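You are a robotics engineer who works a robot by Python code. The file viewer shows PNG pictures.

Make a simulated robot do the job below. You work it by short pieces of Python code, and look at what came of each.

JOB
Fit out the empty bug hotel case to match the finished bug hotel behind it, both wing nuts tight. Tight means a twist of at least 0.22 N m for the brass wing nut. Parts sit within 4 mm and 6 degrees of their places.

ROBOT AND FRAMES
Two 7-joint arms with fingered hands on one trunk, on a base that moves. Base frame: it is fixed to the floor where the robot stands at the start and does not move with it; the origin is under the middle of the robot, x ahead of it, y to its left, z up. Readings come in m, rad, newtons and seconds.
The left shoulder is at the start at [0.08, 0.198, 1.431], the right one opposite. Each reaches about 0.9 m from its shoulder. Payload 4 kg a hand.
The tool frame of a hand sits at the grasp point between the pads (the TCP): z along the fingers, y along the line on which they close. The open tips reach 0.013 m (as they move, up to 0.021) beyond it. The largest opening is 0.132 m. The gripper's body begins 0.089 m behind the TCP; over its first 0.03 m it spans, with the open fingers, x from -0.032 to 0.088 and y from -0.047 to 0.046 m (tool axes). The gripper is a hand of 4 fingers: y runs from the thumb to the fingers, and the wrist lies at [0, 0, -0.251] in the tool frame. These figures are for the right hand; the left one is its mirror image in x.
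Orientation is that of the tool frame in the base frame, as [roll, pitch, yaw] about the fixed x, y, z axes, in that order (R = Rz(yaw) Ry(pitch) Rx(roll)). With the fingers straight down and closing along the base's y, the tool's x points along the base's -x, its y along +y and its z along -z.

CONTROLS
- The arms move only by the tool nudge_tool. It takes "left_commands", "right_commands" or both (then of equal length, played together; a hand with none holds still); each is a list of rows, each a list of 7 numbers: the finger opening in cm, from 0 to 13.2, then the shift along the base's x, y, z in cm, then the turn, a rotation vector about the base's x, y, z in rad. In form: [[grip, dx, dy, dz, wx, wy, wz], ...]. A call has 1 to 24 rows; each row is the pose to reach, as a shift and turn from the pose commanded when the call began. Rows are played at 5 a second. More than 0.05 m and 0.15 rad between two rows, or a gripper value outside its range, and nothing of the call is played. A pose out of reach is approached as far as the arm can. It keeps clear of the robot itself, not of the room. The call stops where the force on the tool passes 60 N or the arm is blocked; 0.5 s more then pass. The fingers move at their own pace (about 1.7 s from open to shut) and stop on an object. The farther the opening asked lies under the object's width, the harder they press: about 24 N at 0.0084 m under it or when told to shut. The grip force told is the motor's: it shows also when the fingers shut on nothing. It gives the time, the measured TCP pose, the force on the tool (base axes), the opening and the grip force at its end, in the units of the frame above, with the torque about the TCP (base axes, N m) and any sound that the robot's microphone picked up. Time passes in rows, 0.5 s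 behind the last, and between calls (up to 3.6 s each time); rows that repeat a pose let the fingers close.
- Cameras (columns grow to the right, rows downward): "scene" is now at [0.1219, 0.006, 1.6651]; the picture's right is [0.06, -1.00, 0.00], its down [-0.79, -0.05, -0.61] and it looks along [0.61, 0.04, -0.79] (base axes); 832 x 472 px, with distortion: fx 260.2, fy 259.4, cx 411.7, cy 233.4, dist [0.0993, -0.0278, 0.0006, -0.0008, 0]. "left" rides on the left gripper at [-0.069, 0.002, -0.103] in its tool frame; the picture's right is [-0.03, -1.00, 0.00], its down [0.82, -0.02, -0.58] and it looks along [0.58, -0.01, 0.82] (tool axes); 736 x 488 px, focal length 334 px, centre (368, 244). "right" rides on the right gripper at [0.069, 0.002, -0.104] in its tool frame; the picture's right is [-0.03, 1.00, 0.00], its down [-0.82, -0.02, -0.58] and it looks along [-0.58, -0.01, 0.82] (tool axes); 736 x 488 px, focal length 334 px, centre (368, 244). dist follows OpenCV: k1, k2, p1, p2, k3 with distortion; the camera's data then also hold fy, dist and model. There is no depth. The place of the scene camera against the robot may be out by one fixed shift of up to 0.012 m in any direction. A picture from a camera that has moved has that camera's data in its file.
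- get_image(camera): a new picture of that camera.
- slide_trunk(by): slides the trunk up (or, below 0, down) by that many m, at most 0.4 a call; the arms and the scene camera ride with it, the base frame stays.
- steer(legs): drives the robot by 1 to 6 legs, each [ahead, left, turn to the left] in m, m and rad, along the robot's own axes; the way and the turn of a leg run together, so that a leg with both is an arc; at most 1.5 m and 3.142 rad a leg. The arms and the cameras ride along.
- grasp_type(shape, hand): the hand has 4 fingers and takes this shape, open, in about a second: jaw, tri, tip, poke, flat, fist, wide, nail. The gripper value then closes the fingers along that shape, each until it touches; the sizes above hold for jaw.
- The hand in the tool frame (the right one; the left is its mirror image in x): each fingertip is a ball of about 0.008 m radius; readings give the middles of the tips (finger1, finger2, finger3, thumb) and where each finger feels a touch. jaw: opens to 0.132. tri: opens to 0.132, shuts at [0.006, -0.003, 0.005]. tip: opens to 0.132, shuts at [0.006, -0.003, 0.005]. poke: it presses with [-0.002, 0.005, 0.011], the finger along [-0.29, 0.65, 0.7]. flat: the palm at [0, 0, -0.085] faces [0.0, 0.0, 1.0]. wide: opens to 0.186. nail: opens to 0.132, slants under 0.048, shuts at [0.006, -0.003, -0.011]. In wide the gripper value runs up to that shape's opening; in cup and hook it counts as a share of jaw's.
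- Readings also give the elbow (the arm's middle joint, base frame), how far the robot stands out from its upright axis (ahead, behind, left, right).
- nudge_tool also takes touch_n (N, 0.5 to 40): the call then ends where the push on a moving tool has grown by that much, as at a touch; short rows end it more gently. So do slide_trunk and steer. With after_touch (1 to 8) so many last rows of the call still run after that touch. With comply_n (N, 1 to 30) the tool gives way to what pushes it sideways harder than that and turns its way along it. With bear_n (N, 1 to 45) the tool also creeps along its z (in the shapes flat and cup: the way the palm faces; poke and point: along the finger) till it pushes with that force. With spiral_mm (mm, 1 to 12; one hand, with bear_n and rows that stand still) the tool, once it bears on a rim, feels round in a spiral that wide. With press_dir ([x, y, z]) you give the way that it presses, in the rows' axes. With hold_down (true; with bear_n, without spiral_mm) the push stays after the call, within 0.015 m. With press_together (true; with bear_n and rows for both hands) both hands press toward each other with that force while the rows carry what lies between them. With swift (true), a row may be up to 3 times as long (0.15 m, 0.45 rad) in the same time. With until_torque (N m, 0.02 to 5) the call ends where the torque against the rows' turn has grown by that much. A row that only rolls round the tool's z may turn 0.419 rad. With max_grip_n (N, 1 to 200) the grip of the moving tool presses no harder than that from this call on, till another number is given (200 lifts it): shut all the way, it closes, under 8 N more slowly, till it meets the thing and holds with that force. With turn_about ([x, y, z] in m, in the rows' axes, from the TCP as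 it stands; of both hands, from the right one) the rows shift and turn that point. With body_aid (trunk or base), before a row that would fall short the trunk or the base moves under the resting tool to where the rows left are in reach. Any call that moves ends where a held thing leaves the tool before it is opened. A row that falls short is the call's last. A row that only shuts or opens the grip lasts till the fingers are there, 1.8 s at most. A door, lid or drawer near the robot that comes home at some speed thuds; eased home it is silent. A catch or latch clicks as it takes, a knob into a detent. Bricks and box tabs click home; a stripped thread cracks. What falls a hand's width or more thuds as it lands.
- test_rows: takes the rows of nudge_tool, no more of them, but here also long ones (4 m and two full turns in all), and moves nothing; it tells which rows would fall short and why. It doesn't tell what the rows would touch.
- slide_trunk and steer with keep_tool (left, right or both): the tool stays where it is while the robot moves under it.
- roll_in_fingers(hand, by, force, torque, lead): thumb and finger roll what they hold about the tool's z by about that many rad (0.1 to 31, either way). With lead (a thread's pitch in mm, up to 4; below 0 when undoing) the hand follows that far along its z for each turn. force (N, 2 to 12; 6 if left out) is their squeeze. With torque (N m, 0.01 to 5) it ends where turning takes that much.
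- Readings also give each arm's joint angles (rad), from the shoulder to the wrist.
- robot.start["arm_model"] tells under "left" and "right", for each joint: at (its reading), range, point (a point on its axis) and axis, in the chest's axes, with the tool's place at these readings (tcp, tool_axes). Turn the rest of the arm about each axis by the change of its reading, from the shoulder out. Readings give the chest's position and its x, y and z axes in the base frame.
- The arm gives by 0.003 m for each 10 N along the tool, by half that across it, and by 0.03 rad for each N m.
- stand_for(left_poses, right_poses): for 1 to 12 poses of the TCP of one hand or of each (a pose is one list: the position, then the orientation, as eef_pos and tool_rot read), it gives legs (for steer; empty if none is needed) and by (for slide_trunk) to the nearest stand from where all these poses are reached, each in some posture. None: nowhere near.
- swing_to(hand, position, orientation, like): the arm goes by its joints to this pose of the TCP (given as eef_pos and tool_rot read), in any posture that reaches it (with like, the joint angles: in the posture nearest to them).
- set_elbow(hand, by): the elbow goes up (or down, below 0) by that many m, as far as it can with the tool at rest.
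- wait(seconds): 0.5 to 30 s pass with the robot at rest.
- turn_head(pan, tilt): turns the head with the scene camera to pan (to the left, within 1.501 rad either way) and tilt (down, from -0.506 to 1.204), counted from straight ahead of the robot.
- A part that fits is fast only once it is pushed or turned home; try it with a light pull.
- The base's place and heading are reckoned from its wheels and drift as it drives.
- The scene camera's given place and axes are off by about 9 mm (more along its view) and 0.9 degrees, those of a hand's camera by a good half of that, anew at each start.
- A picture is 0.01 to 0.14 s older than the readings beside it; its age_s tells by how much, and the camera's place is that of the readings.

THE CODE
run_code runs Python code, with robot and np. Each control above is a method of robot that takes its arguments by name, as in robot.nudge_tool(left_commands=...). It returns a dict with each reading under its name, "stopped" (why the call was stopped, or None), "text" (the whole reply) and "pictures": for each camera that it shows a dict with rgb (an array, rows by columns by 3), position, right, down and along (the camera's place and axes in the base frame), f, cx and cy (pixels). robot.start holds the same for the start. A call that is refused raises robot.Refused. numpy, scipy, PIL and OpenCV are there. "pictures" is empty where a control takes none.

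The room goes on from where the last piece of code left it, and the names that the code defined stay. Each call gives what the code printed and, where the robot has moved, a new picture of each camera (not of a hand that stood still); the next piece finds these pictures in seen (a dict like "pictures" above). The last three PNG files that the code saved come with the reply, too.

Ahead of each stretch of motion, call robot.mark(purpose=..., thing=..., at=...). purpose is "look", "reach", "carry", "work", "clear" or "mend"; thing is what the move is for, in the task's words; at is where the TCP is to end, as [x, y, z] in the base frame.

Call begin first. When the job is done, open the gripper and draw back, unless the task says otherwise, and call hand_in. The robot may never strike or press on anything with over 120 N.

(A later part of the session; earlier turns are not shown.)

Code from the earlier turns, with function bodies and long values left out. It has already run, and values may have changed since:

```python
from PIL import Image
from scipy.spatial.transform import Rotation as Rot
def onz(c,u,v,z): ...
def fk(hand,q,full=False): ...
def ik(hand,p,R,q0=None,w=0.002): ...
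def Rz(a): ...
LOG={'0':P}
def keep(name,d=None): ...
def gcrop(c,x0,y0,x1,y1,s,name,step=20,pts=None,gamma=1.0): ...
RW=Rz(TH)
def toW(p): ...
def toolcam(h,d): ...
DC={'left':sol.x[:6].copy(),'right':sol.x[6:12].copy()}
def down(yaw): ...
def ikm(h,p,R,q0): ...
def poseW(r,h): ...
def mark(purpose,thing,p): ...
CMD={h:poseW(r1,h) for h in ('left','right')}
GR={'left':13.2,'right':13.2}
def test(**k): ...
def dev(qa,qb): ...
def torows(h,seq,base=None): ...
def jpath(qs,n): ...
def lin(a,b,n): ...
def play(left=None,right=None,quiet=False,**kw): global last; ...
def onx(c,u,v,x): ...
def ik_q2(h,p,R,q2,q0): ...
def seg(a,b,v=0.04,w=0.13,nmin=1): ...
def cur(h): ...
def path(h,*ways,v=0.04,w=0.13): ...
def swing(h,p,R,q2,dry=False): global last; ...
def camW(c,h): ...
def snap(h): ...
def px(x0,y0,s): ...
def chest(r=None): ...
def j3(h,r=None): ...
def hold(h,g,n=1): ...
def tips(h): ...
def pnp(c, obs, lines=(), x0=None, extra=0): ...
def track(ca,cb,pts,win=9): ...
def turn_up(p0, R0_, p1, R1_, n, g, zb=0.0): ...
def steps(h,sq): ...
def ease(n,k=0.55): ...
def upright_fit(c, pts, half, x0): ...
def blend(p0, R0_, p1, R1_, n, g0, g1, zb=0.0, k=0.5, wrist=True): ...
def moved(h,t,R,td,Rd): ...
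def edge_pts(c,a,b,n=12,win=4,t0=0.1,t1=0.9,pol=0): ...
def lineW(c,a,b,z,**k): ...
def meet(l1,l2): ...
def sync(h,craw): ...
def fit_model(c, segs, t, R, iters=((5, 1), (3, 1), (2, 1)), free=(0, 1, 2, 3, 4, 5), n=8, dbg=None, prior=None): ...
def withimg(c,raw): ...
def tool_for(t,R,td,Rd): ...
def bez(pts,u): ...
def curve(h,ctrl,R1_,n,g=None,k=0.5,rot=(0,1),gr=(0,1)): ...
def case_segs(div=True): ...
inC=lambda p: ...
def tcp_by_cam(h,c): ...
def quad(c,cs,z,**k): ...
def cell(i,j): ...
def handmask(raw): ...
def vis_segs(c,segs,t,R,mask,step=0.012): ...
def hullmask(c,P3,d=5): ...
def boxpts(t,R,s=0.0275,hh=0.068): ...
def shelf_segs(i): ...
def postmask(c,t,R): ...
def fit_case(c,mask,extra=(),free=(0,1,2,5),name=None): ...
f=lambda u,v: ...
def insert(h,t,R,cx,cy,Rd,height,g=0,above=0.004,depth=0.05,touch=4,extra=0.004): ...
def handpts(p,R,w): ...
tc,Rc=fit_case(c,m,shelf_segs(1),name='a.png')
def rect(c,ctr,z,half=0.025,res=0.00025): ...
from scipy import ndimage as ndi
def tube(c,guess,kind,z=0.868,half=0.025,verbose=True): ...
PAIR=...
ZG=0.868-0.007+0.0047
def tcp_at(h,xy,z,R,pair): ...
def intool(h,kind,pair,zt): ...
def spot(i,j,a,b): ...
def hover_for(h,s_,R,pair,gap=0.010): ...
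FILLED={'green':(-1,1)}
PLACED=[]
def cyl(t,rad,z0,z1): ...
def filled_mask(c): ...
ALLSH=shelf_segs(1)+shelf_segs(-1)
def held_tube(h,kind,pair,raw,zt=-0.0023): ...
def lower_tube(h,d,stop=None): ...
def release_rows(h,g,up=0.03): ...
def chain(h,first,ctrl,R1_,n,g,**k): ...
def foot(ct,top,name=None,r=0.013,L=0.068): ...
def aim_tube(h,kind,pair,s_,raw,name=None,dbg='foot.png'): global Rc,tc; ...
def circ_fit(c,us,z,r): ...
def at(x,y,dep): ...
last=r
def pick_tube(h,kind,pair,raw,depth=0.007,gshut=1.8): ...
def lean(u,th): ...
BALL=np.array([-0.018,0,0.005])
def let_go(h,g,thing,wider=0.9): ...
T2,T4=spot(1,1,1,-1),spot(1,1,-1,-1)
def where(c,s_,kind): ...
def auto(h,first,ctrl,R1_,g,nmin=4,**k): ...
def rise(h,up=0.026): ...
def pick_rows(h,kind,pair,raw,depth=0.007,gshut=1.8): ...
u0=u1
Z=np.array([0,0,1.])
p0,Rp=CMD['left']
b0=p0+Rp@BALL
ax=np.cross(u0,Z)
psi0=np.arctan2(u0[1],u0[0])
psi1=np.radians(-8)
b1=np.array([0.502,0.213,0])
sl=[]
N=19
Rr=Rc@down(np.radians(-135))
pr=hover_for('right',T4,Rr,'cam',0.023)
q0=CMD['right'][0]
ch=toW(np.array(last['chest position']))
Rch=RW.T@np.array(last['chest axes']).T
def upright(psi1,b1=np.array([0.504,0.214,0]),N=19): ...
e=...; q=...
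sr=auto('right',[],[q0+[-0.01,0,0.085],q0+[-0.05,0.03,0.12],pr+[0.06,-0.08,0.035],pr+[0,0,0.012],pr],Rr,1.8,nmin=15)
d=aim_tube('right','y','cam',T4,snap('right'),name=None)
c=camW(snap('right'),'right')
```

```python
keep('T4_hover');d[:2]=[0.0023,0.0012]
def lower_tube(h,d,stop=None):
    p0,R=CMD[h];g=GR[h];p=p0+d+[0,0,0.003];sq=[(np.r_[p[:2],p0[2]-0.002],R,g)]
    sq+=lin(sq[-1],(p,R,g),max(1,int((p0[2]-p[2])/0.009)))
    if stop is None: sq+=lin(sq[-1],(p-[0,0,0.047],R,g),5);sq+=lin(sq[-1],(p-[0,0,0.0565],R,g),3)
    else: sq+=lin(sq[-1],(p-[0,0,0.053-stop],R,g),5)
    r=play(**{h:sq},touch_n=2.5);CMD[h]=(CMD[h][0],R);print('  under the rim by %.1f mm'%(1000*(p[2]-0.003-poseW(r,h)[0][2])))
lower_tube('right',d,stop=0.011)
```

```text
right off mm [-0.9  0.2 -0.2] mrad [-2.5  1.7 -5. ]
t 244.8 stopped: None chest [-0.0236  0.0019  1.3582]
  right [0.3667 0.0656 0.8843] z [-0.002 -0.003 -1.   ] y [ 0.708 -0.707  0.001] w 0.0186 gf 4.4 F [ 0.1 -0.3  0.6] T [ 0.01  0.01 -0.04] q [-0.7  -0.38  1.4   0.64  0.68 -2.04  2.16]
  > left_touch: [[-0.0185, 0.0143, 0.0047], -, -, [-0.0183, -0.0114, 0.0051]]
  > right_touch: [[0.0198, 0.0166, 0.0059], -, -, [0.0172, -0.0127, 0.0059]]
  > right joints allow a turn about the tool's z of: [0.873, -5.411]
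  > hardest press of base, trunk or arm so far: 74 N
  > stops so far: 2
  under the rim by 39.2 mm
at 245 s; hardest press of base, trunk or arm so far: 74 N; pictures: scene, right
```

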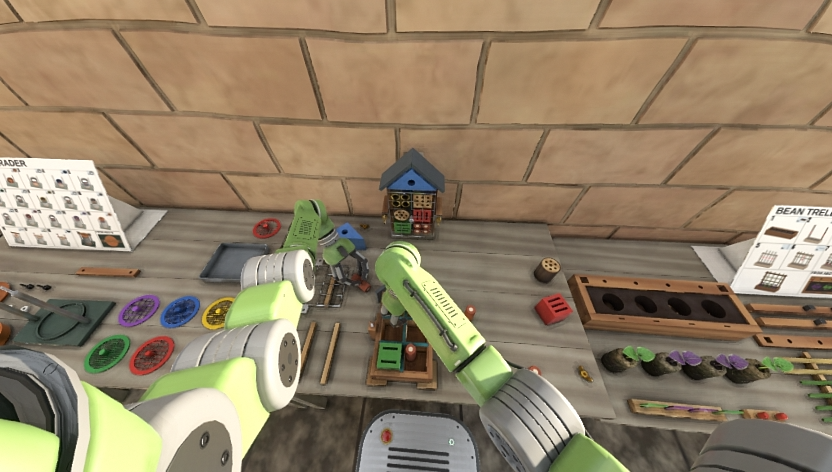

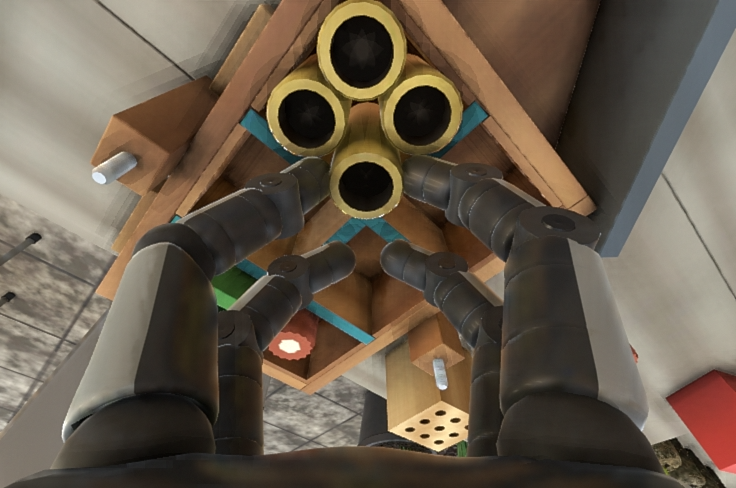

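```python
r,stuck=let_go('right',3.4,'bamboo tube');assert not stuck
PLACED.append(T4)
ct=toolcam('right',DC['right']);Rh=down(np.radians(-125));ph_=np.array([0.6031,-0.2085,0.8952])
cc=dict(ct);cc['position']=ph_+Rh@ct['position']
for k in ('right','down','along'): cc[k]=Rh@ct[k]
P=np.array([onz(cc,*u,0.868) for u in [(438,390),(459,386),(469,394),(466,403),(446,407),(430,401)]]);m=P.mean(0);print(m,np.degrees(np.arctan2(*(P-m)[:,1::-1].T)).round(0),np.linalg.norm((P-m),axis=1))
c=camW(snap('right'),'right')
for s_,k in zip(PLACED,'yyryy'):
    try: where(c,s_,k)
    except Exception as ex: print(ex)
```

```text
touch None [[0.0184, 0.0266, 0.0048], [-0.0185, 0.0237, 0.0045], [-0.018, -0.0249, 0.0054], [0.0178, -0.0245, 0.0049]]
[ 0.555  -0.3792  0.868 ] [ 104.   40.  -18.  -70. -135.  164.] [0.0142 0.0147 0.013  0.0147 0.014  0.0161]
  spot [80.7 47.7] off mm [0.9 0.5]
  spot [51.3 47.7] off mm [2.3 0.4]
  spot [-51.3 -18.3] off mm [ 0.2 -1.7]
  spot [80.7 18.3] off mm [-1.3  1.9]
  spot [51.3 18.3] off mm [-0.2  2.2]
at 246 s; hardest press of base, trunk or arm so far: 74 N; pictures: scene, right
```

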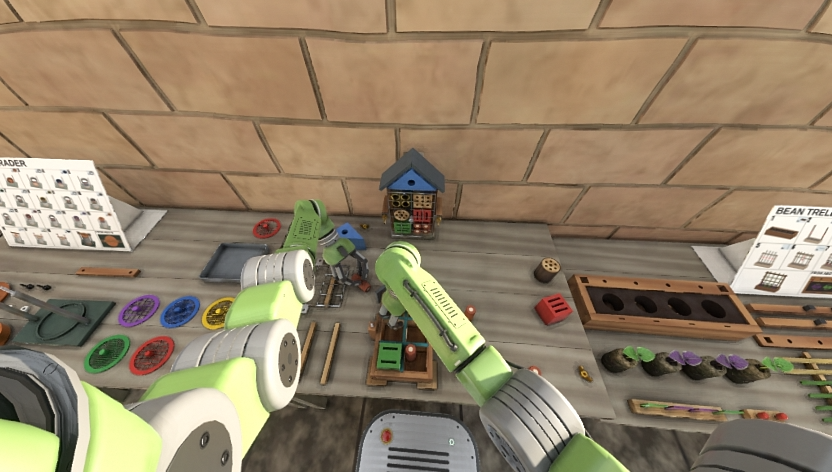

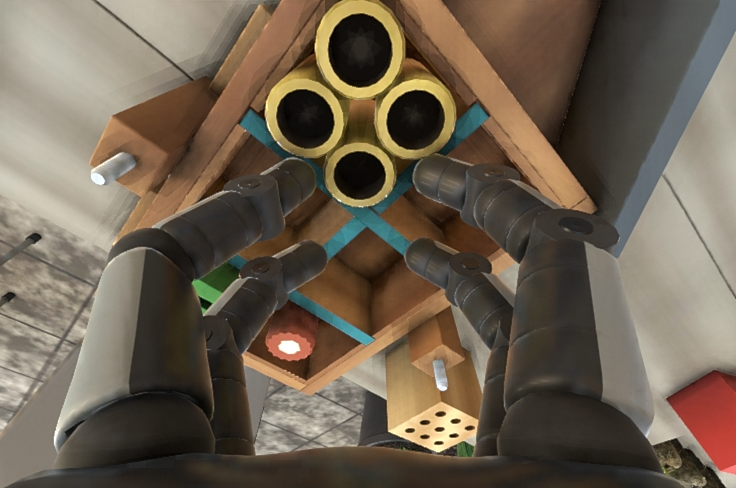

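```python
R1=down(np.radians(-136));p1=np.array([0.555,-0.3785,ZG+0.031]);first=rise('right',0.02);p=first[-1][0]
sr=auto('right',first,[p+[0,0,0.02],p+[0.06,-0.15,0.02],p1+[-0.04,0.10,0.03],p1],R1,6.4,k=0.3)
p0,Rp=CMD['left'];b0=p0+Rp@BALL
sl=upright(np.radians(13),np.array([0.532,0.222,0]),N=17);sl=hold('left',1.8,max(0,len(sr)-17))+sl
print(len(sr),steps('left',sl),steps('right',sr));test(left=sl,right=sr+[sr[-1]]*(len(sl)-len(sr)))
```

```text
20 (np.float64(0.73), np.float64(0.131)) (np.float64(4.53), np.float64(0.002))
every row is in reach
left fingertips at the last pose, as now bent (base frame): [[0.828, 0.447, 0.868], [0.813, 0.428, 0.84], [0.822, 0.41, 0.84], [0.847, 0.414, 0.867]]
right fingertips at the last pose, as now bent (base frame): [[1.063, -0.138, 0.892], [1.043, -0.168, 0.892], [1.001, -0.144, 0.892], [1.019, -0.113, 0.892]]
--
at 246 s; hardest press of base, trunk or arm so far: 74 N; pictures: scene
```

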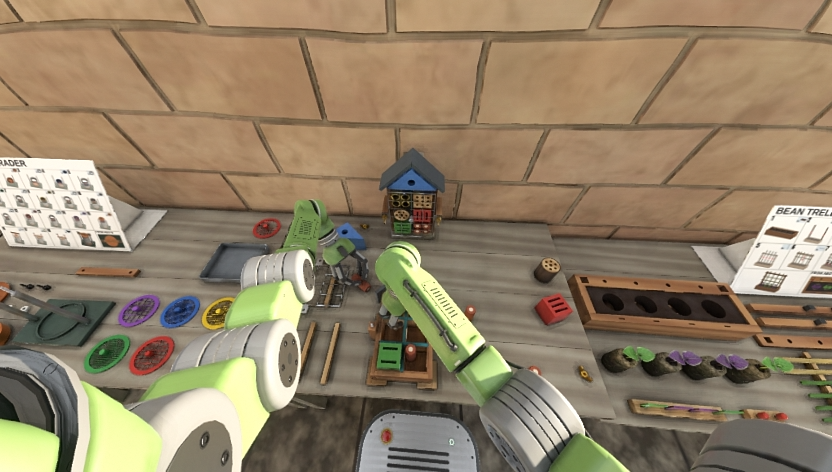

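```python
mark('mend','red stem',sl[-1][0]);r=play(left=sl,right=sr);print(j3('left'),r['left_fingertips'])
```

```text
left off mm [-1.9  1.2 -2.5] mrad [-5.  -0.7 -1.3]
  right off mm [-1.  -0.6 -1. ] mrad [ 2.6  2.5 -2.9]
t 251.7 stopped: None chest [-0.024   0.0016  1.3584]
  left [0.5158 0.2199 0.8553] z [ 0.789  0.178 -0.588] y [-0.224  0.975 -0.005] w 0.0182 gf 0.5 F [ 0.3  0.3 -0.2] T [-0.01 -0.02  0.  ] q [-0.09 -0.58  0.68  1.43  2.52  0.76 -1.23]
  right [ 0.554  -0.3791  0.8957] z [-0.002  0.003 -1.   ] y [ 0.693 -0.721 -0.004] w 0.0638 gf 0.0 F [0.4 0.1 0. ] T [-0.03 -0.    0.03] q [ 0.35  0.36  0.77  0.52  0.67 -2.02  1.13]
  > left_touch: [[-0.0177, 0.0145, 0.0053], -, -, [-0.0177, -0.0127, 0.0055]]
  > left joints allow a turn about the tool's z of: [2.269, -4.189]
  > right joints allow a turn about the tool's z of: [1.92, -4.189]
  > hardest press of base, trunk or arm so far: 74 N
  > stops so far: 2
[-0.013   0.2052 -0.1404] [[-0.0187, 0.021, 0.0058], [0.0185, 0.0163, 0.0049], [0.0174, -0.0135, 0.005], [-0.0179, -0.0182, 0.0061]]
at 252 s; hardest press of base, trunk or arm so far: 74 N; pictures: scene, right, left
```

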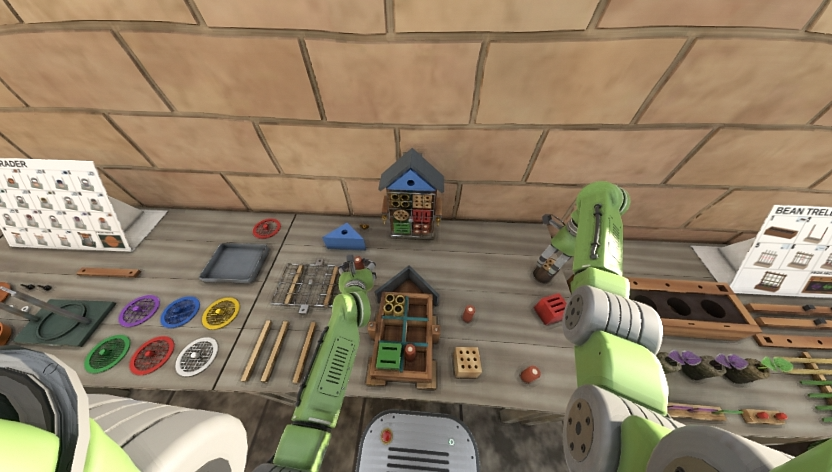

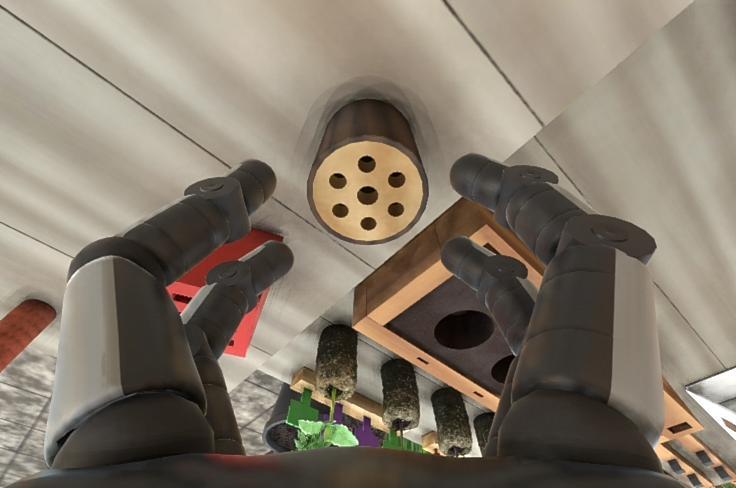

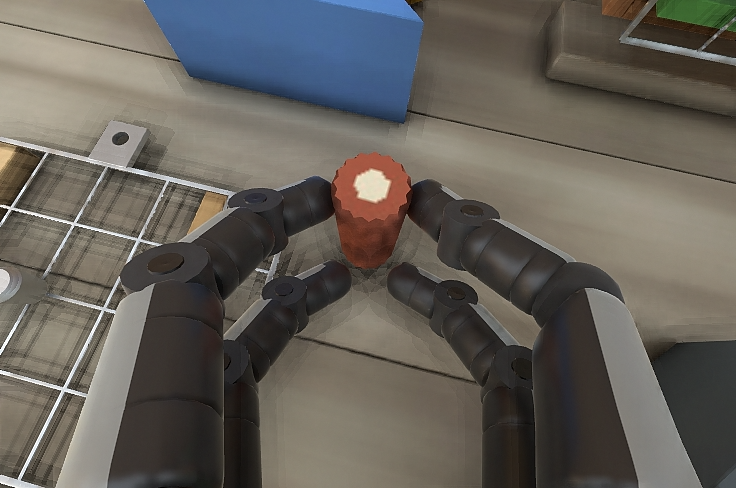

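```python
keep('upright');p0,R=CMD['left']
mark('mend','red stem',p0-[0,0,0.007]);r=play(left=lin((p0,R,1.8),(p0-[0,0,0.012],R,1.8),4),touch_n=2);CMD['left']=(CMD['left'][0],R)
print(poseW(r,'left')[0]+R@BALL)
ct=withimg(toolcam('right',DC['right']),LOG['upright']['right'] if False else snap('right'))
im,g=rect(ct,[0,0,0],0.028,0.04); Image.fromarray(im.astype(np.uint8)).resize((800,800)).save('a.png'); print(im.shape,g[:3])
```

```text
left off mm [-2.   0.3 -1. ] mrad [-5.6 -0.8 -2.1]
t 253.3 stopped: stopped in row 4 (left hand): the force on the tool changed by as much as was asked; the commanded pose now lies on the row's line, as far along as the tool got chest [-0.024   0.0016  1.3583]
  left [0.5158 0.219  0.8448] z [ 0.789  0.177 -0.588] y [-0.223  0.975 -0.006] w 0.0187 gf 1.1 F [ 0.9  0.3 -0.6] T [ 0.04 -0.    0.02] q [-0.09 -0.56  0.65  1.4   2.51  0.73 -1.2 ]
  > left_touch: [[-0.0178, 0.0132, 0.0046], -, -, [-0.0187, -0.0123, 0.006]]
  > left joints allow a turn about the tool's z of: [2.443, -4.189]
  > hardest press of base, trunk or arm so far: 74 N
  > stops so far: 2
  > stopped in row 4 (left hand): the force on the tool changed by as much as was asked; the commanded pose now lies on the row's line, as far along as the tool got
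[0.53   0.2223 0.8564]
(321, 321, 3) [-0.04   -0.0398 -0.0395]
at 253 s; hardest press of base, trunk or arm so far: 74 N; pictures: scene, left, a.png
```

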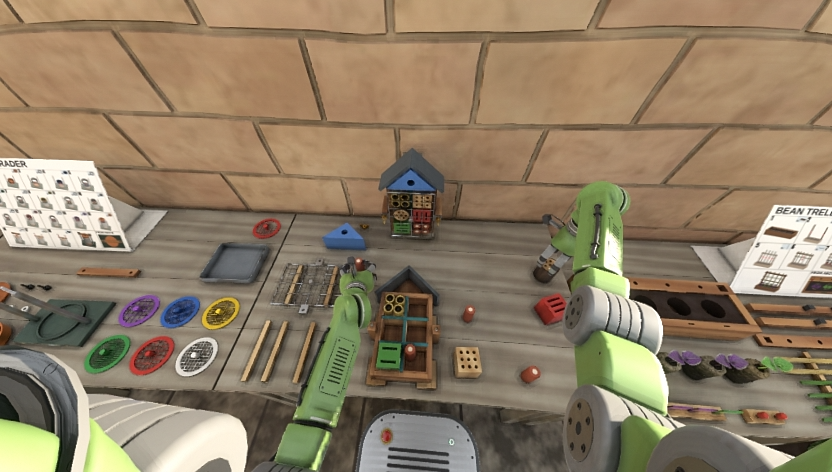

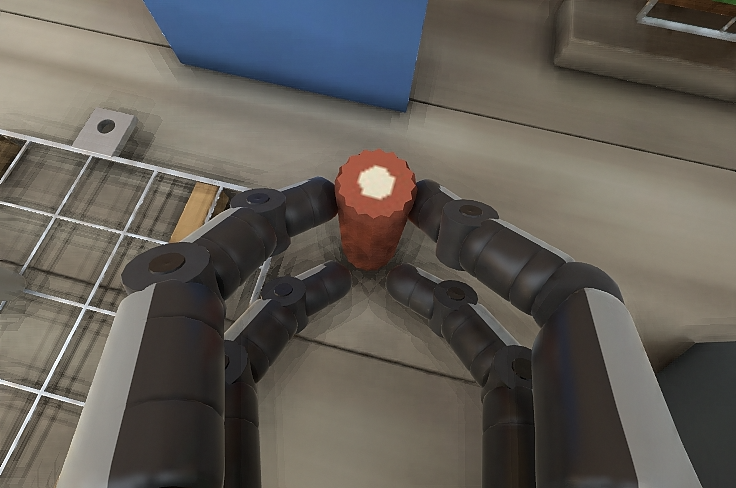

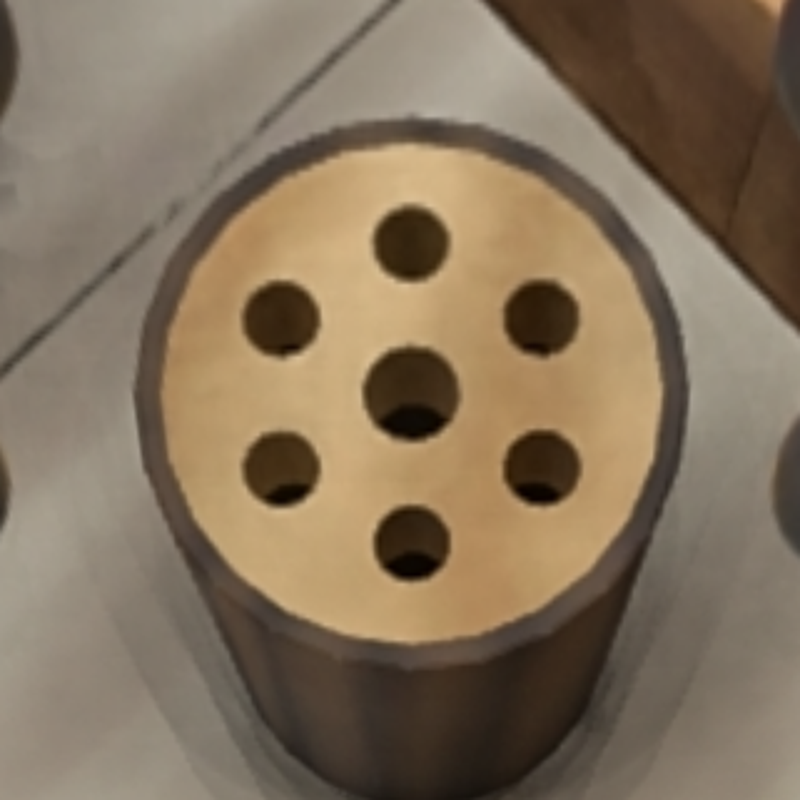

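```python
r,stuck=let_go('left',3.7,'red stem');assert not stuck
p0,R0=CMD['left'];bA=p0+R0@BALL;R1=down(np.radians(6));rv=Rot.from_matrix(R1@R0.T).as_rotvec();sl=[]
for u in ease(9,0.3):
    R=Rot.from_rotvec(rv*u).as_matrix()@R0;sl.append((bA+[0,0,0.007*u]-R@BALL,R,3.7))
q0,R=CMD['right'];pq=q0+R@[-0.0008,0.0011,0]-[0,0,0.0283]
sr=[(pq+[0,0,0.019],R,6.4),(pq+[0,0,0.008],R,6.4),(pq,R,6.4)]+[(pq,R,3.6)]*6
print(steps('left',sl));mark('reach','log',pq);r=play(left=sl,right=sr,max_grip_n=15);print(r['right_fingertips'])
```

```text
touch None [[-0.0182, 0.0272, 0.0049], [0.0179, 0.025, 0.0055], [0.0186, -0.0245, 0.0046], [-0.0186, -0.0259, 0.0054]]
(np.float64(0.35), np.float64(0.137))
  left off mm [-0.2 -0.4  1. ] mrad [-2.3 -3.3  0.9]
  right off mm [-0.6 -0.6 -1.6] mrad [ 1.2  3.9 -2.9]
t 257.1 stopped: None chest [-0.0233  0.0017  1.3581]
  left [0.5119 0.2201 0.8694] z [ 0.003 -0.002 -1.   ] y [-0.105  0.994 -0.003] w 0.0353 gf 0.1 F [0.8 0.2 0.5] T [0.01 0.01 0.03] q [ 0.06 -0.06  1.    0.74  2.44  2.07 -2.22]
  right [ 0.5546 -0.3805  0.8668] z [-0.004  0.001 -1.   ] y [ 0.693 -0.721 -0.004] w 0.0408 gf 12.8 F [-0.8  0.2  0.1] T [-0.04 -0.01  0.01] q [ 0.35  0.38  0.69  0.51  0.62 -1.92  1.08]
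  > right_touch: [[0.0156, 0.0229, 0.0047], [-0.0151, 0.0218, 0.0053], [-0.0159, -0.0219, 0.0042], [0.0163, -0.0231, 0.005]]
  > left joints allow a turn about the tool's z of: [0.873, -5.411]
  > right joints allow a turn about the tool's z of: [1.92, -4.189]
  > hardest press of base, trunk or arm so far: 74 N
  > stops so far: 2
[[0.0181, 0.0276, 0.0055], [-0.0184, 0.0273, 0.0048], [-0.0183, -0.0282, 0.0039], [0.0193, -0.0267, 0.0046]]
at 257 s; hardest press of base, trunk or arm so far: 74 N; pictures: scene, right, left
```

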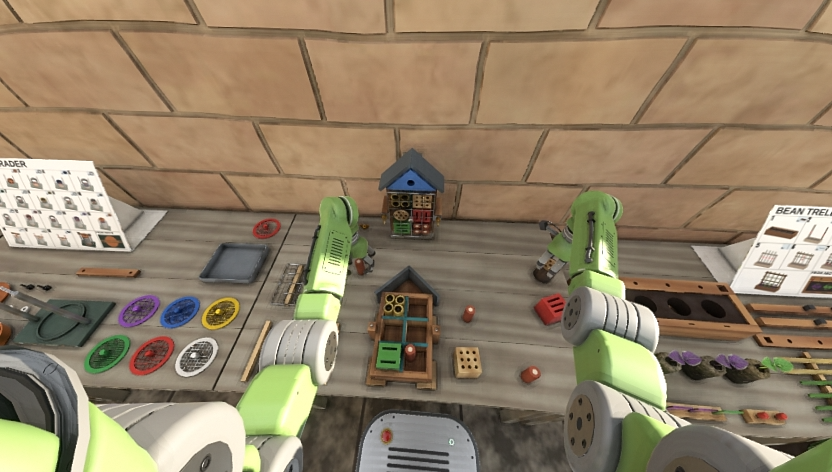

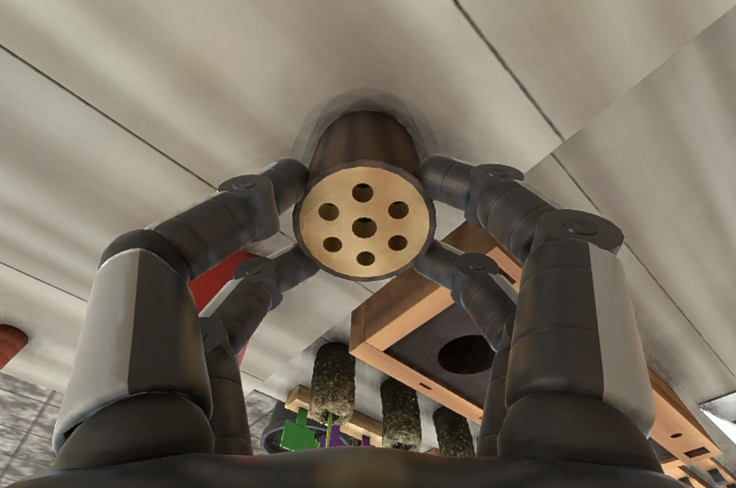

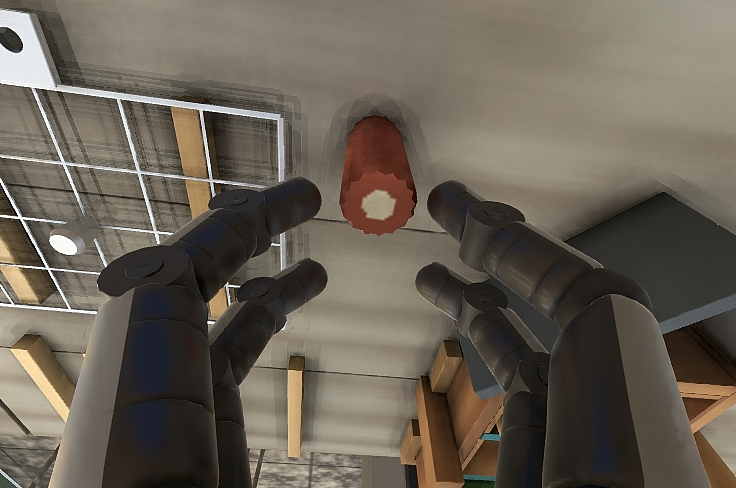

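```python
raw=seen['left'];c=camW(raw,'left');pt,Rt=tcp_by_cam('left',c);zt=pt[2]-0.868
off=tube(withimg(toolcam('left',DC['left']),raw),PAIR['left']['cam'],'r',z=zt,half=0.02)-PAIR['left']['cam'];print(zt,off)
p0,R=CMD['left'];p=p0+R@[off[0],off[1],0]-[0,0,zt+0.0062-0.0047]
mark('mend','red stem',p);r=play(left=[(p,R,3.7),(p,R,1.8),(p,R,1.8)],max_grip_n=10)
Rr=Rc@down(np.radians(-90));pr=cell(0,1)+[0,0,0.024+0.067];q0=CMD['right'][0]
sr=auto('right',[],[q0+[0,0,0.085],q0+[-0.03,0.04,0.125],[0.42,-0.1,0.99],pr+[0.02,-0.06,0.02],pr],Rr,3.6,nmin=18,rot=(0.1,0.9))
for s_ in sr: print((s_[0]-[0,0,0.067]).round(3),end=' ')
p0,R=CMD['left'];pw=np.array([0.47,0.31,0.955]);sl=auto('left',[],[p0+[0,0,0.06],pw+[0.01,-0.02,0],pw],down(0.0),1.8,nmin=9)
test(left=sl+[sl[-1]]*(len(sr)-len(sl)),right=sr)
```

```text
tube [-0.0189 -0.0012  0.0015] blob d 0.0108
0.0015144774701510988 [-0.0009 -0.0012  0.0015]
  left off mm [0.1 1.1 0.4] mrad [-2.3 -3.3  0.9]
t 258.7 stopped: None chest [-0.0232  0.0016  1.358 ]
  left [0.5133 0.2205 0.8658] z [ 0.003 -0.002 -1.   ] y [-0.105  0.994 -0.003] w 0.02 gf 6.7 F [-0.2  0.8  0. ] T [-0.   -0.01  0.04] q [ 0.05 -0.04  0.99  0.74  2.45  2.06 -2.21]
  > left_mean force: [0.04, 0.13, 0.11]
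  > left_touch: [[-0.0187, 0.0146, 0.0049], -, -, [-0.0167, -0.0117, 0.0055]]
  > right_mean force: [-0.18, -0.23, 0.22]
  > right_touch: [[0.0159, 0.0226, 0.0059], [-0.015, 0.0234, 0.0051], [-0.0162, -0.0219, 0.0043], [0.0163, -0.0225, 0.0053]]
  > left joints allow a turn about the tool's z of: [0.873, -5.411]
  > hardest press of base, trunk or arm so far: 74 N
  > stops so far: 2
[ 0.555 -0.38   0.812] [ 0.554 -0.378  0.823] [ 0.553 -0.376  0.834] [ 0.55  -0.372  0.845] [ 0.547 -0.366  0.857] [ 0.541 -0.355  0.868] [ 0.533 -0.34   0.879] [ 0.523 -0.32   0.889] [ 0.509 -0.293  0.897] [ 0.493 -0.26   0.904] [ 0.474 -0.221  0.908] [ 0.454 -0.18   0.911] [ 0.433 -0.137  0.911] [ 0.413 -0.096  0.91 ] [ 0.395 -0.058  0.907] [ 0.379 -0.024  0.904] [0.365 0.004 0.9  ] [0.354 0.027 0.897] [0.345 0.046 0.893] [0.339 0.061 0.89 ] [0.334 0.073 0.887] [0.33  0.083 0.884] [0.327 0.091 0.881] every row is in reach
left fingertips at the last pose, as now bent (base frame): [[0.767, 0.522, 0.951], [0.736, 0.499, 0.954], [0.741, 0.482, 0.954], [0.778, 0.486, 0.951]]
right fingertips at the last pose, as now bent (base frame): [[0.7, 0.271, 0.942], [0.71, 0.237, 0.942], [0.658, 0.221, 0.943], [0.648, 0.257, 0.942]]
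--
at 259 s; hardest press of base, trunk or arm so far: 74 N; pictures: scene, left
```

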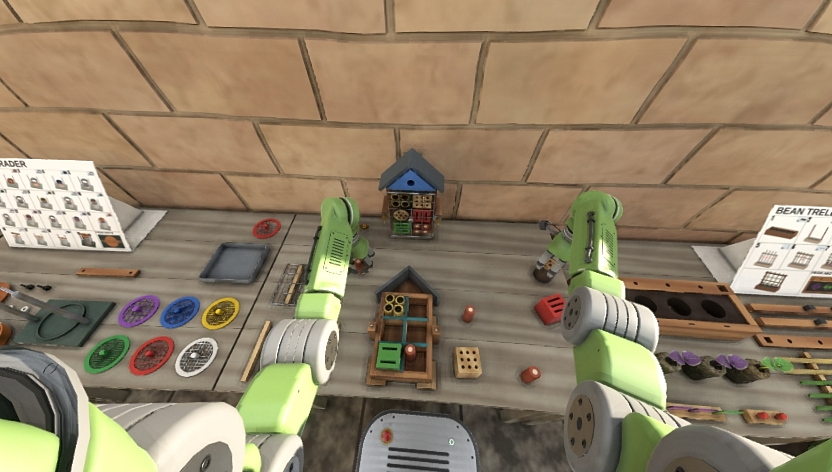

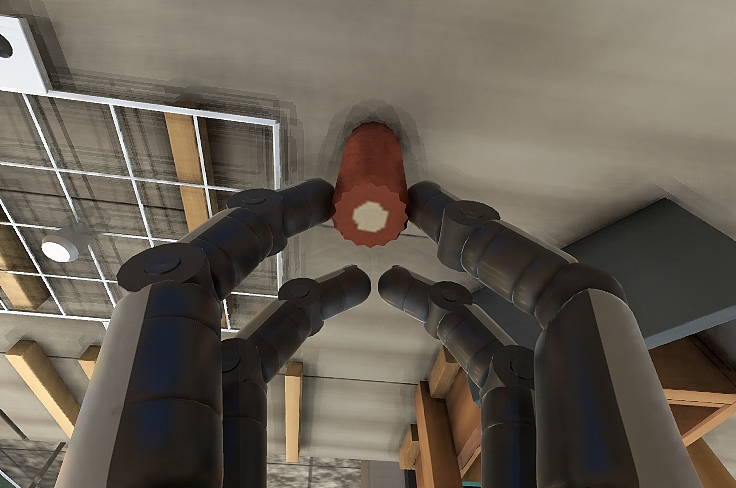

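```python
mark('carry','log',pr-[0,0,0.06]);r=play(left=sl,right=sr)
raw=snap('right');ct=withimg(toolcam('right',DC['right']),raw)
def holes(ct,z,half=0.03,name=None):
    im,g=rect(ct,[0,0,0],z,half);v=im.mean(2);lv=np.median(v[60:-60,60:-60]);m=ndi.binary_opening(v<0.62*lv,iterations=2);lab,n=ndi.label(m);out=[]
    for i in range(1,n+1):
        k=lab==i;dd=2*np.sqrt(k.sum()/np.pi)*(g[1]-g[0])
        if 0.005<dd<0.012 and not(k[0].any() or k[-1].any() or k[:,0].any() or k[:,-1].any()): out.append(np.r_[g[0]+np.array(ndi.center_of_mass(k))*(g[1]-g[0]),dd])
    if name: Image.fromarray(im.astype(np.uint8)).resize((720,720)).save(name)
    return np.array(out)
H=holes(ct,-0.001);m=H[:,:2].mean(0);o=H[np.linalg.norm(H[:,:2]-m,axis=1)>0.008,:2]-m;print(len(H),m,np.linalg.norm(o,axis=1).round(4),np.degrees(np.arctan2(o[:,1],o[:,0])).round(1))
top=np.r_[m,-0.001];bt=foot(ct,top,'foot.png',r=0.0275)
```

```text
left off mm [-0.7 -0.   0.3] mrad [-1.6  3.   3.6]
  right off mm [-1.6 -1.  -3.5] mrad [-5.   5.6 -6.1]
t 264.5 stopped: None chest [-0.0253  0.0031  1.3543]
  left [0.4693 0.31   0.9553] z [-0.003 -0.002 -1.   ] y [-0.004  1.    -0.002] w 0.0186 gf 4.3 F [ 1.1 -0.4 -0.1] T [ 0.    0.01 -0.03] q [ 0.26 -0.25  1.41  0.69  2.26  2.35 -2.7 ]
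  right [0.3251 0.0905 0.9449] z [-0.006 -0.005 -1.   ] y [ 1.    -0.004 -0.006] w 0.0405 gf 12.1 F [ 0.  -0.3 -0.5] T [-0.01  0.    0.02] q [-0.82 -0.46  1.53  0.74  0.84 -2.31  1.66]
  > left_touch: [[-0.0189, 0.0151, 0.0045], -, -, [-0.0179, -0.0119, 0.0052]]
  > right_touch: [[0.0158, 0.0227, 0.0049], [-0.0146, 0.0235, 0.0056], [-0.0159, -0.0225, 0.0043], [0.0167, -0.023, 0.0049]]
  > left joints allow a turn about the tool's z of: [0.349, -6.109]
  > right joints allow a turn about the tool's z of: [1.396, -5.061]
  > hardest press of base, trunk or arm so far: 74 N
  > stops so far: 2
7 [0.0006 0.0002] [0.0148 0.0149 0.0149 0.0149 0.0149 0.0149] [ 179.4 -120.4  119.4  -60.7   59.7   -0.3]
  foot lean mm [-0.1 -0.1] inliers 17
at 265 s; hardest press of base, trunk or arm so far: 74 N; pictures: scene, right, left, foot.png
```

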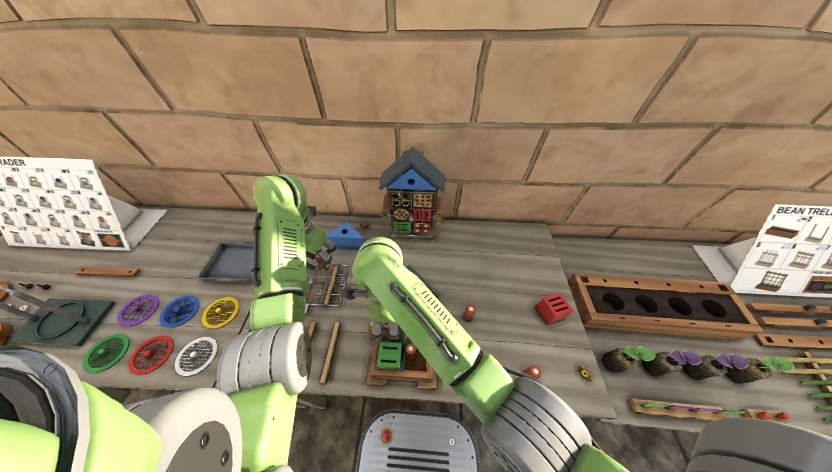

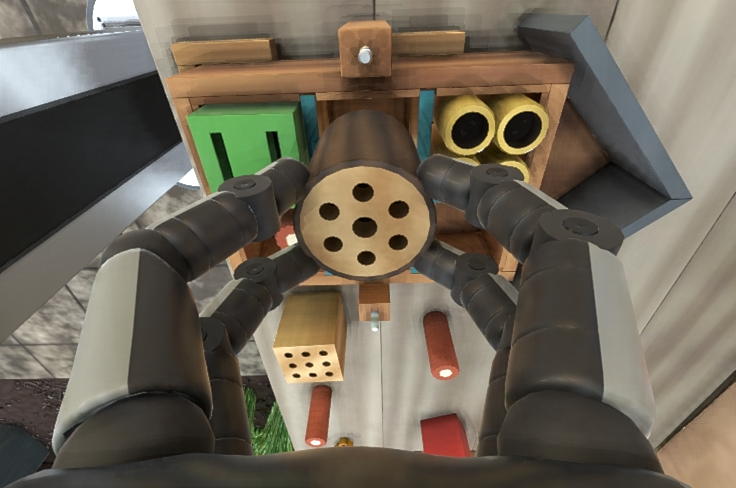

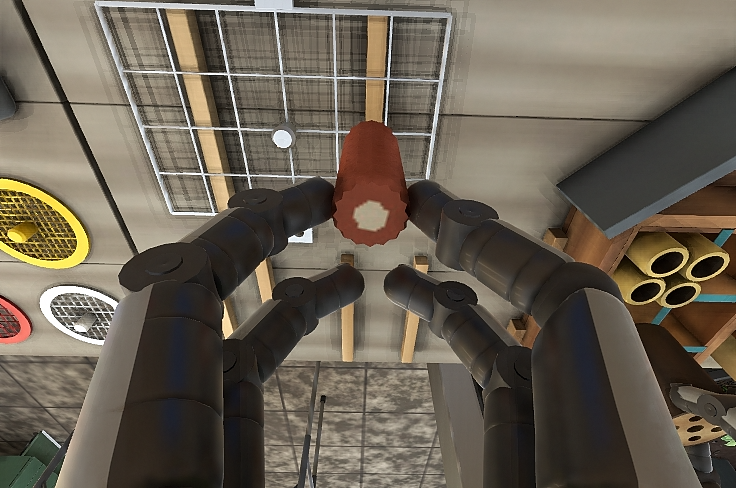

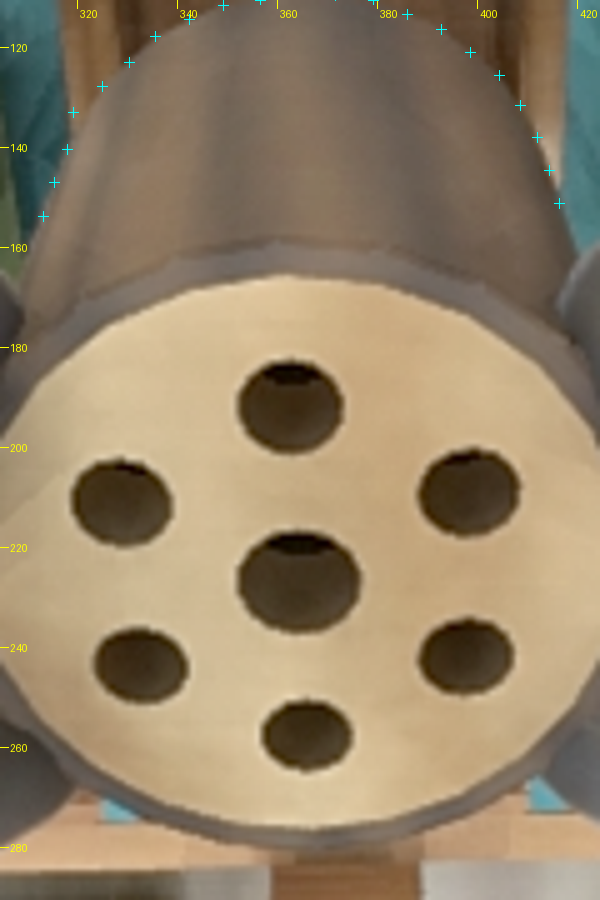

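```python
keep('log_hover');c=camW(raw,'right');pt,Rt=tcp_by_cam('right',c);t=pt+Rt@top;b=pt+Rt@bt
tc,Rc=fit_case(c,handmask(c)|hullmask(c,cyl(t,.028,t[2],b[2]))|filled_mask(c),ALLSH,name='fit.png')
d=cell(0,1)-b;print(d*1000,(cell(0,1)-t)*1000,np.degrees(np.arctan2(Rt[1,0],Rt[0,0])))
```

```text
fit: 45/75 inliers, rms 0.38, shift mm [0.  2.6 0.6] deg [ 0.    0.   -0.69]
  case [0.3269 0.061  0.8581] -0.56
[  1.7007   0.1907 -21.2592] [  1.3398   0.0933 -89.2582] 89.81001121442719
at 265 s; hardest press of base, trunk or arm so far: 74 N; pictures: fit.png
```

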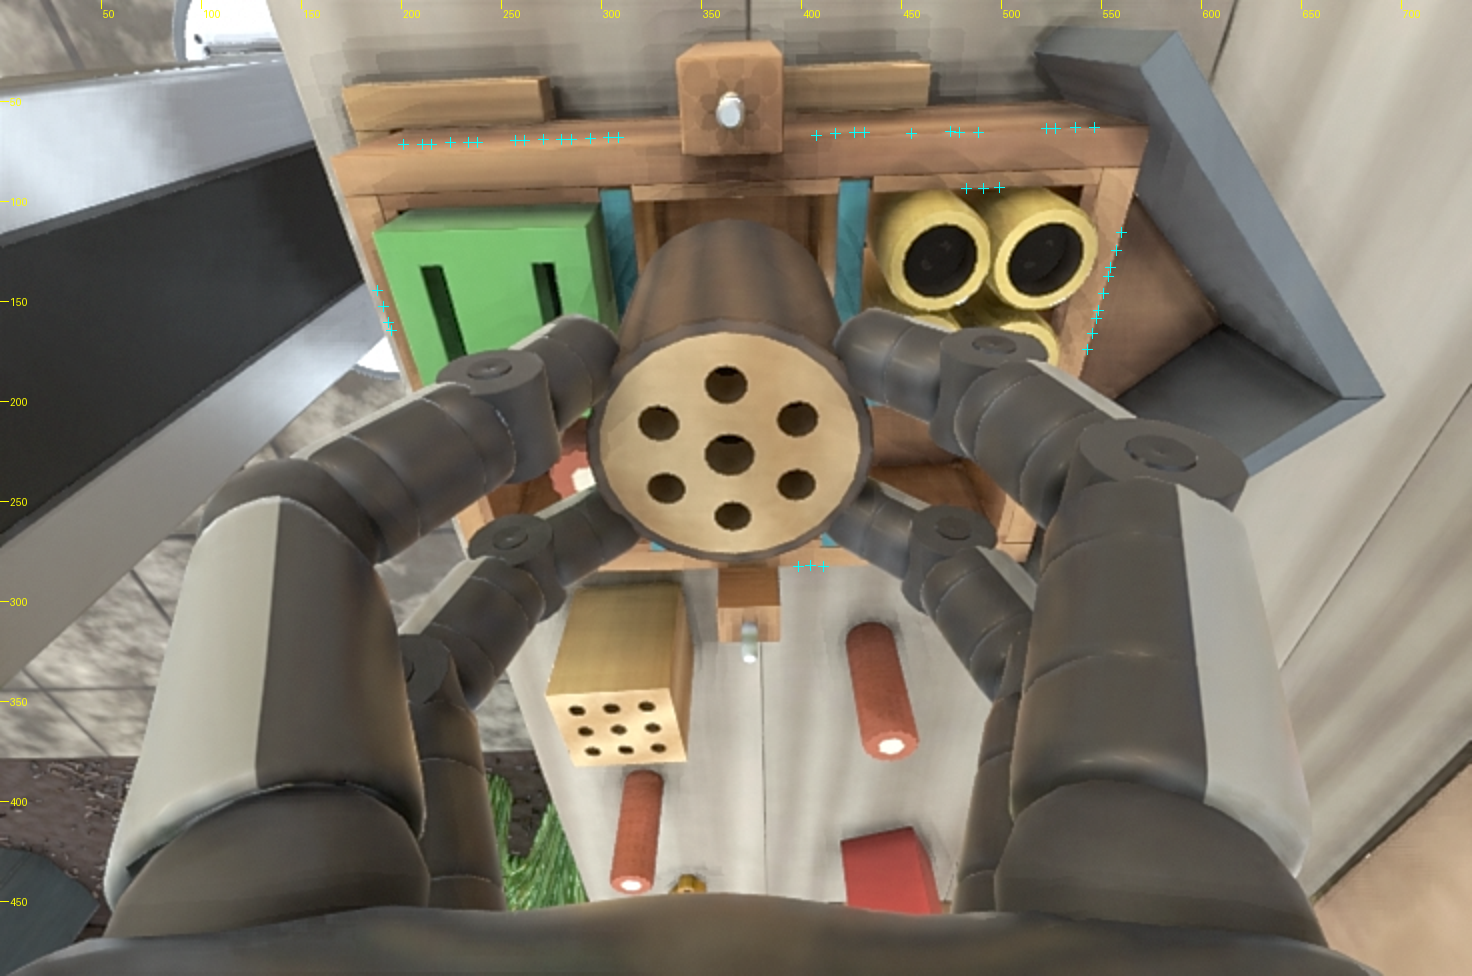

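```python
gcrop(c,285,70,445,170,7,'a.png',gamma=0.8)
z=0.8572
for nm,a_,b_ in [('shelf near in',(315,96),(318,135)),('shelf far in',(419,93),(418,140)),('wall in',(325,99),(410,96))]:
    P=np.array([onz(c,*u,z) for u in edge_pts(c,a_,b_,n=6,win=2.5)]);print(nm,P[:,:2].round(4).tolist())
print(b,t)
for s_ in PLACED[:2]: print(tube(c,np.array([0.3268,0.0585])+s_,'y',z=0.8752,half=0.016,verbose=False)[:2]-s_)
```

```text
shelf near in [[0.2986, 0.1217], [0.2976, 0.1183], [0.2977, 0.115], [0.2974, 0.1115], [0.2975, 0.108], [0.2977, 0.1044]]
shelf far in [[0.3559, 0.1211], [0.3557, 0.1171], [0.3559, 0.1131], [0.3556, 0.1089], [0.3558, 0.1047], [0.356, 0.1003]]
wall in [[0.3081, 0.1215], [0.3157, 0.1218], [0.3233, 0.1217], [0.3309, 0.1218], [0.3385, 0.1217], [0.346, 0.1219]]
[0.3255 0.0938 0.8793] [0.3258 0.0939 0.9473]
[0.3284 0.0595]
[0.3299 0.0599]
at 265 s; hardest press of base, trunk or arm so far: 74 N; pictures: a.png
```

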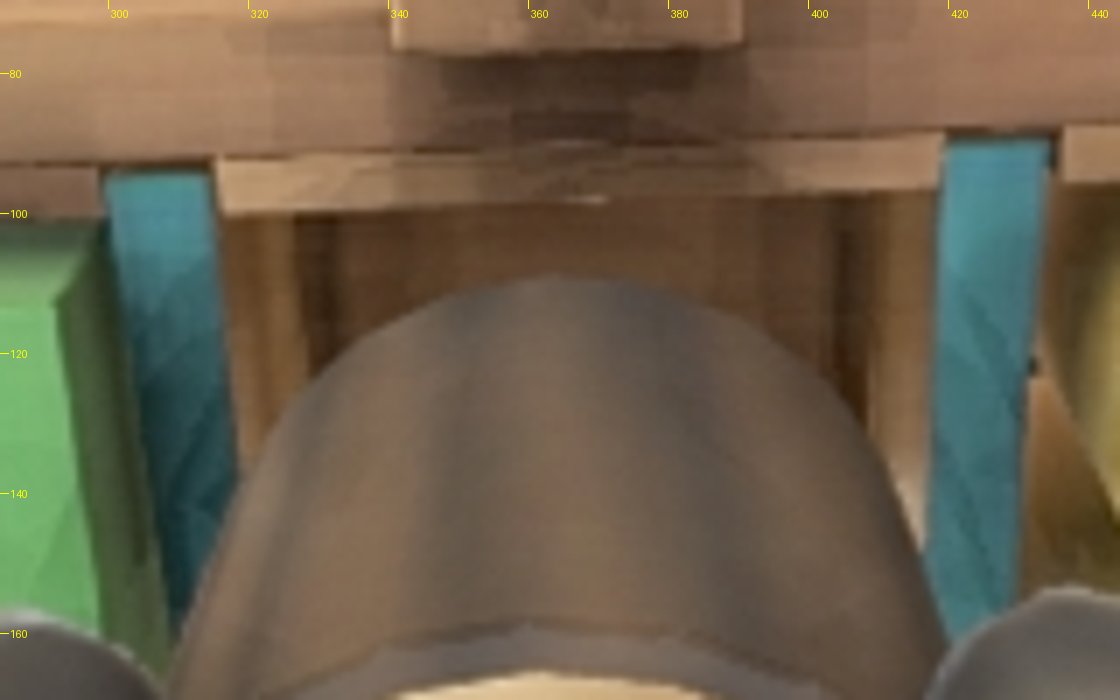

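```python
tc=np.array([0.3267,0.0592,0.8572]);Rc=Rz(np.radians(0.15));d=np.array([0.0011,-0.0011,0.8572-b[2]]);lower_tube('right',d,stop=0.0145)
```

```text
right off mm [-0.9  0.6 -0.7] mrad [-5.   5.6 -6.1]
t 267.4 stopped: None chest [-0.0238  0.004   1.3523]
  right [0.3269 0.091  0.8901] z [-0.006 -0.005 -1.   ] y [ 1.    -0.004 -0.006] w 0.0405 gf 13.2 F [ 0.   0.1 -1. ] T [-0.01 -0.04  0.  ] q [-0.81 -0.41  1.35  0.79  0.75 -2.15  1.56]
  > left_touch: [[-0.0196, 0.0153, 0.0046], -, -, [-0.0178, -0.0123, 0.0057]]
  > right_touch: [[0.0166, 0.0229, 0.0055], [-0.0153, 0.0231, 0.005], [-0.0159, -0.0217, 0.0043], [0.0157, -0.0231, 0.005]]
  > right joints allow a turn about the tool's z of: [1.571, -4.887]
  > hardest press of base, trunk or arm so far: 74 N
  > stops so far: 2
  under the rim by 36.2 mm
at 267 s; hardest press of base, trunk or arm so far: 74 N; pictures: scene, right
```

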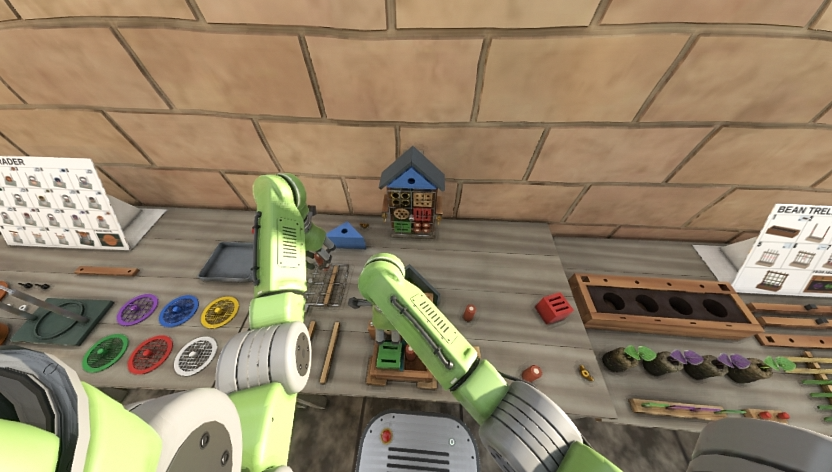

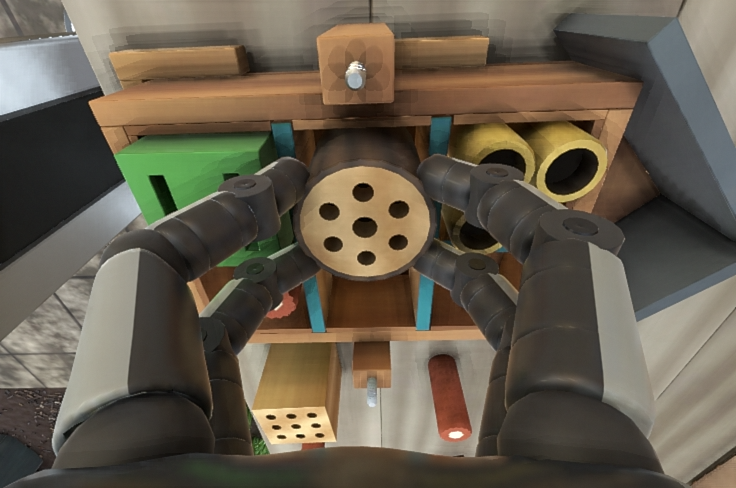

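```python
r,stuck=let_go('right',5.9,'log');assert not stuck
FILLED['log']=(0,1);H=holes(withimg(toolcam('right',DC['right']),snap('right')),0.0135);m=H[:,:2].mean(0);o=H[np.linalg.norm(H[:,:2]-m,axis=1)>0.008,:2]-m;print(len(H),m,np.linalg.norm(o,axis=1).round(4),np.degrees(np.arctan2(o[:,1],o[:,0])).round(1))
```

```text
touch [None, [-0.0143, 0.0395, 0.0128], None, None] [[0.0182, 0.0366, 0.0054], [-0.0184, 0.0367, 0.0048], [-0.0184, -0.0367, 0.0055], [0.0189, -0.0365, 0.005]]
7 [ 0.0014 -0.0005] [0.0149 0.015  0.0149 0.015  0.0149 0.0149] [ 177.2 -122.3  117.4  -62.7   57.6   -2.4]
at 269 s; hardest press of base, trunk or arm so far: 74 N; pictures: scene, right
```

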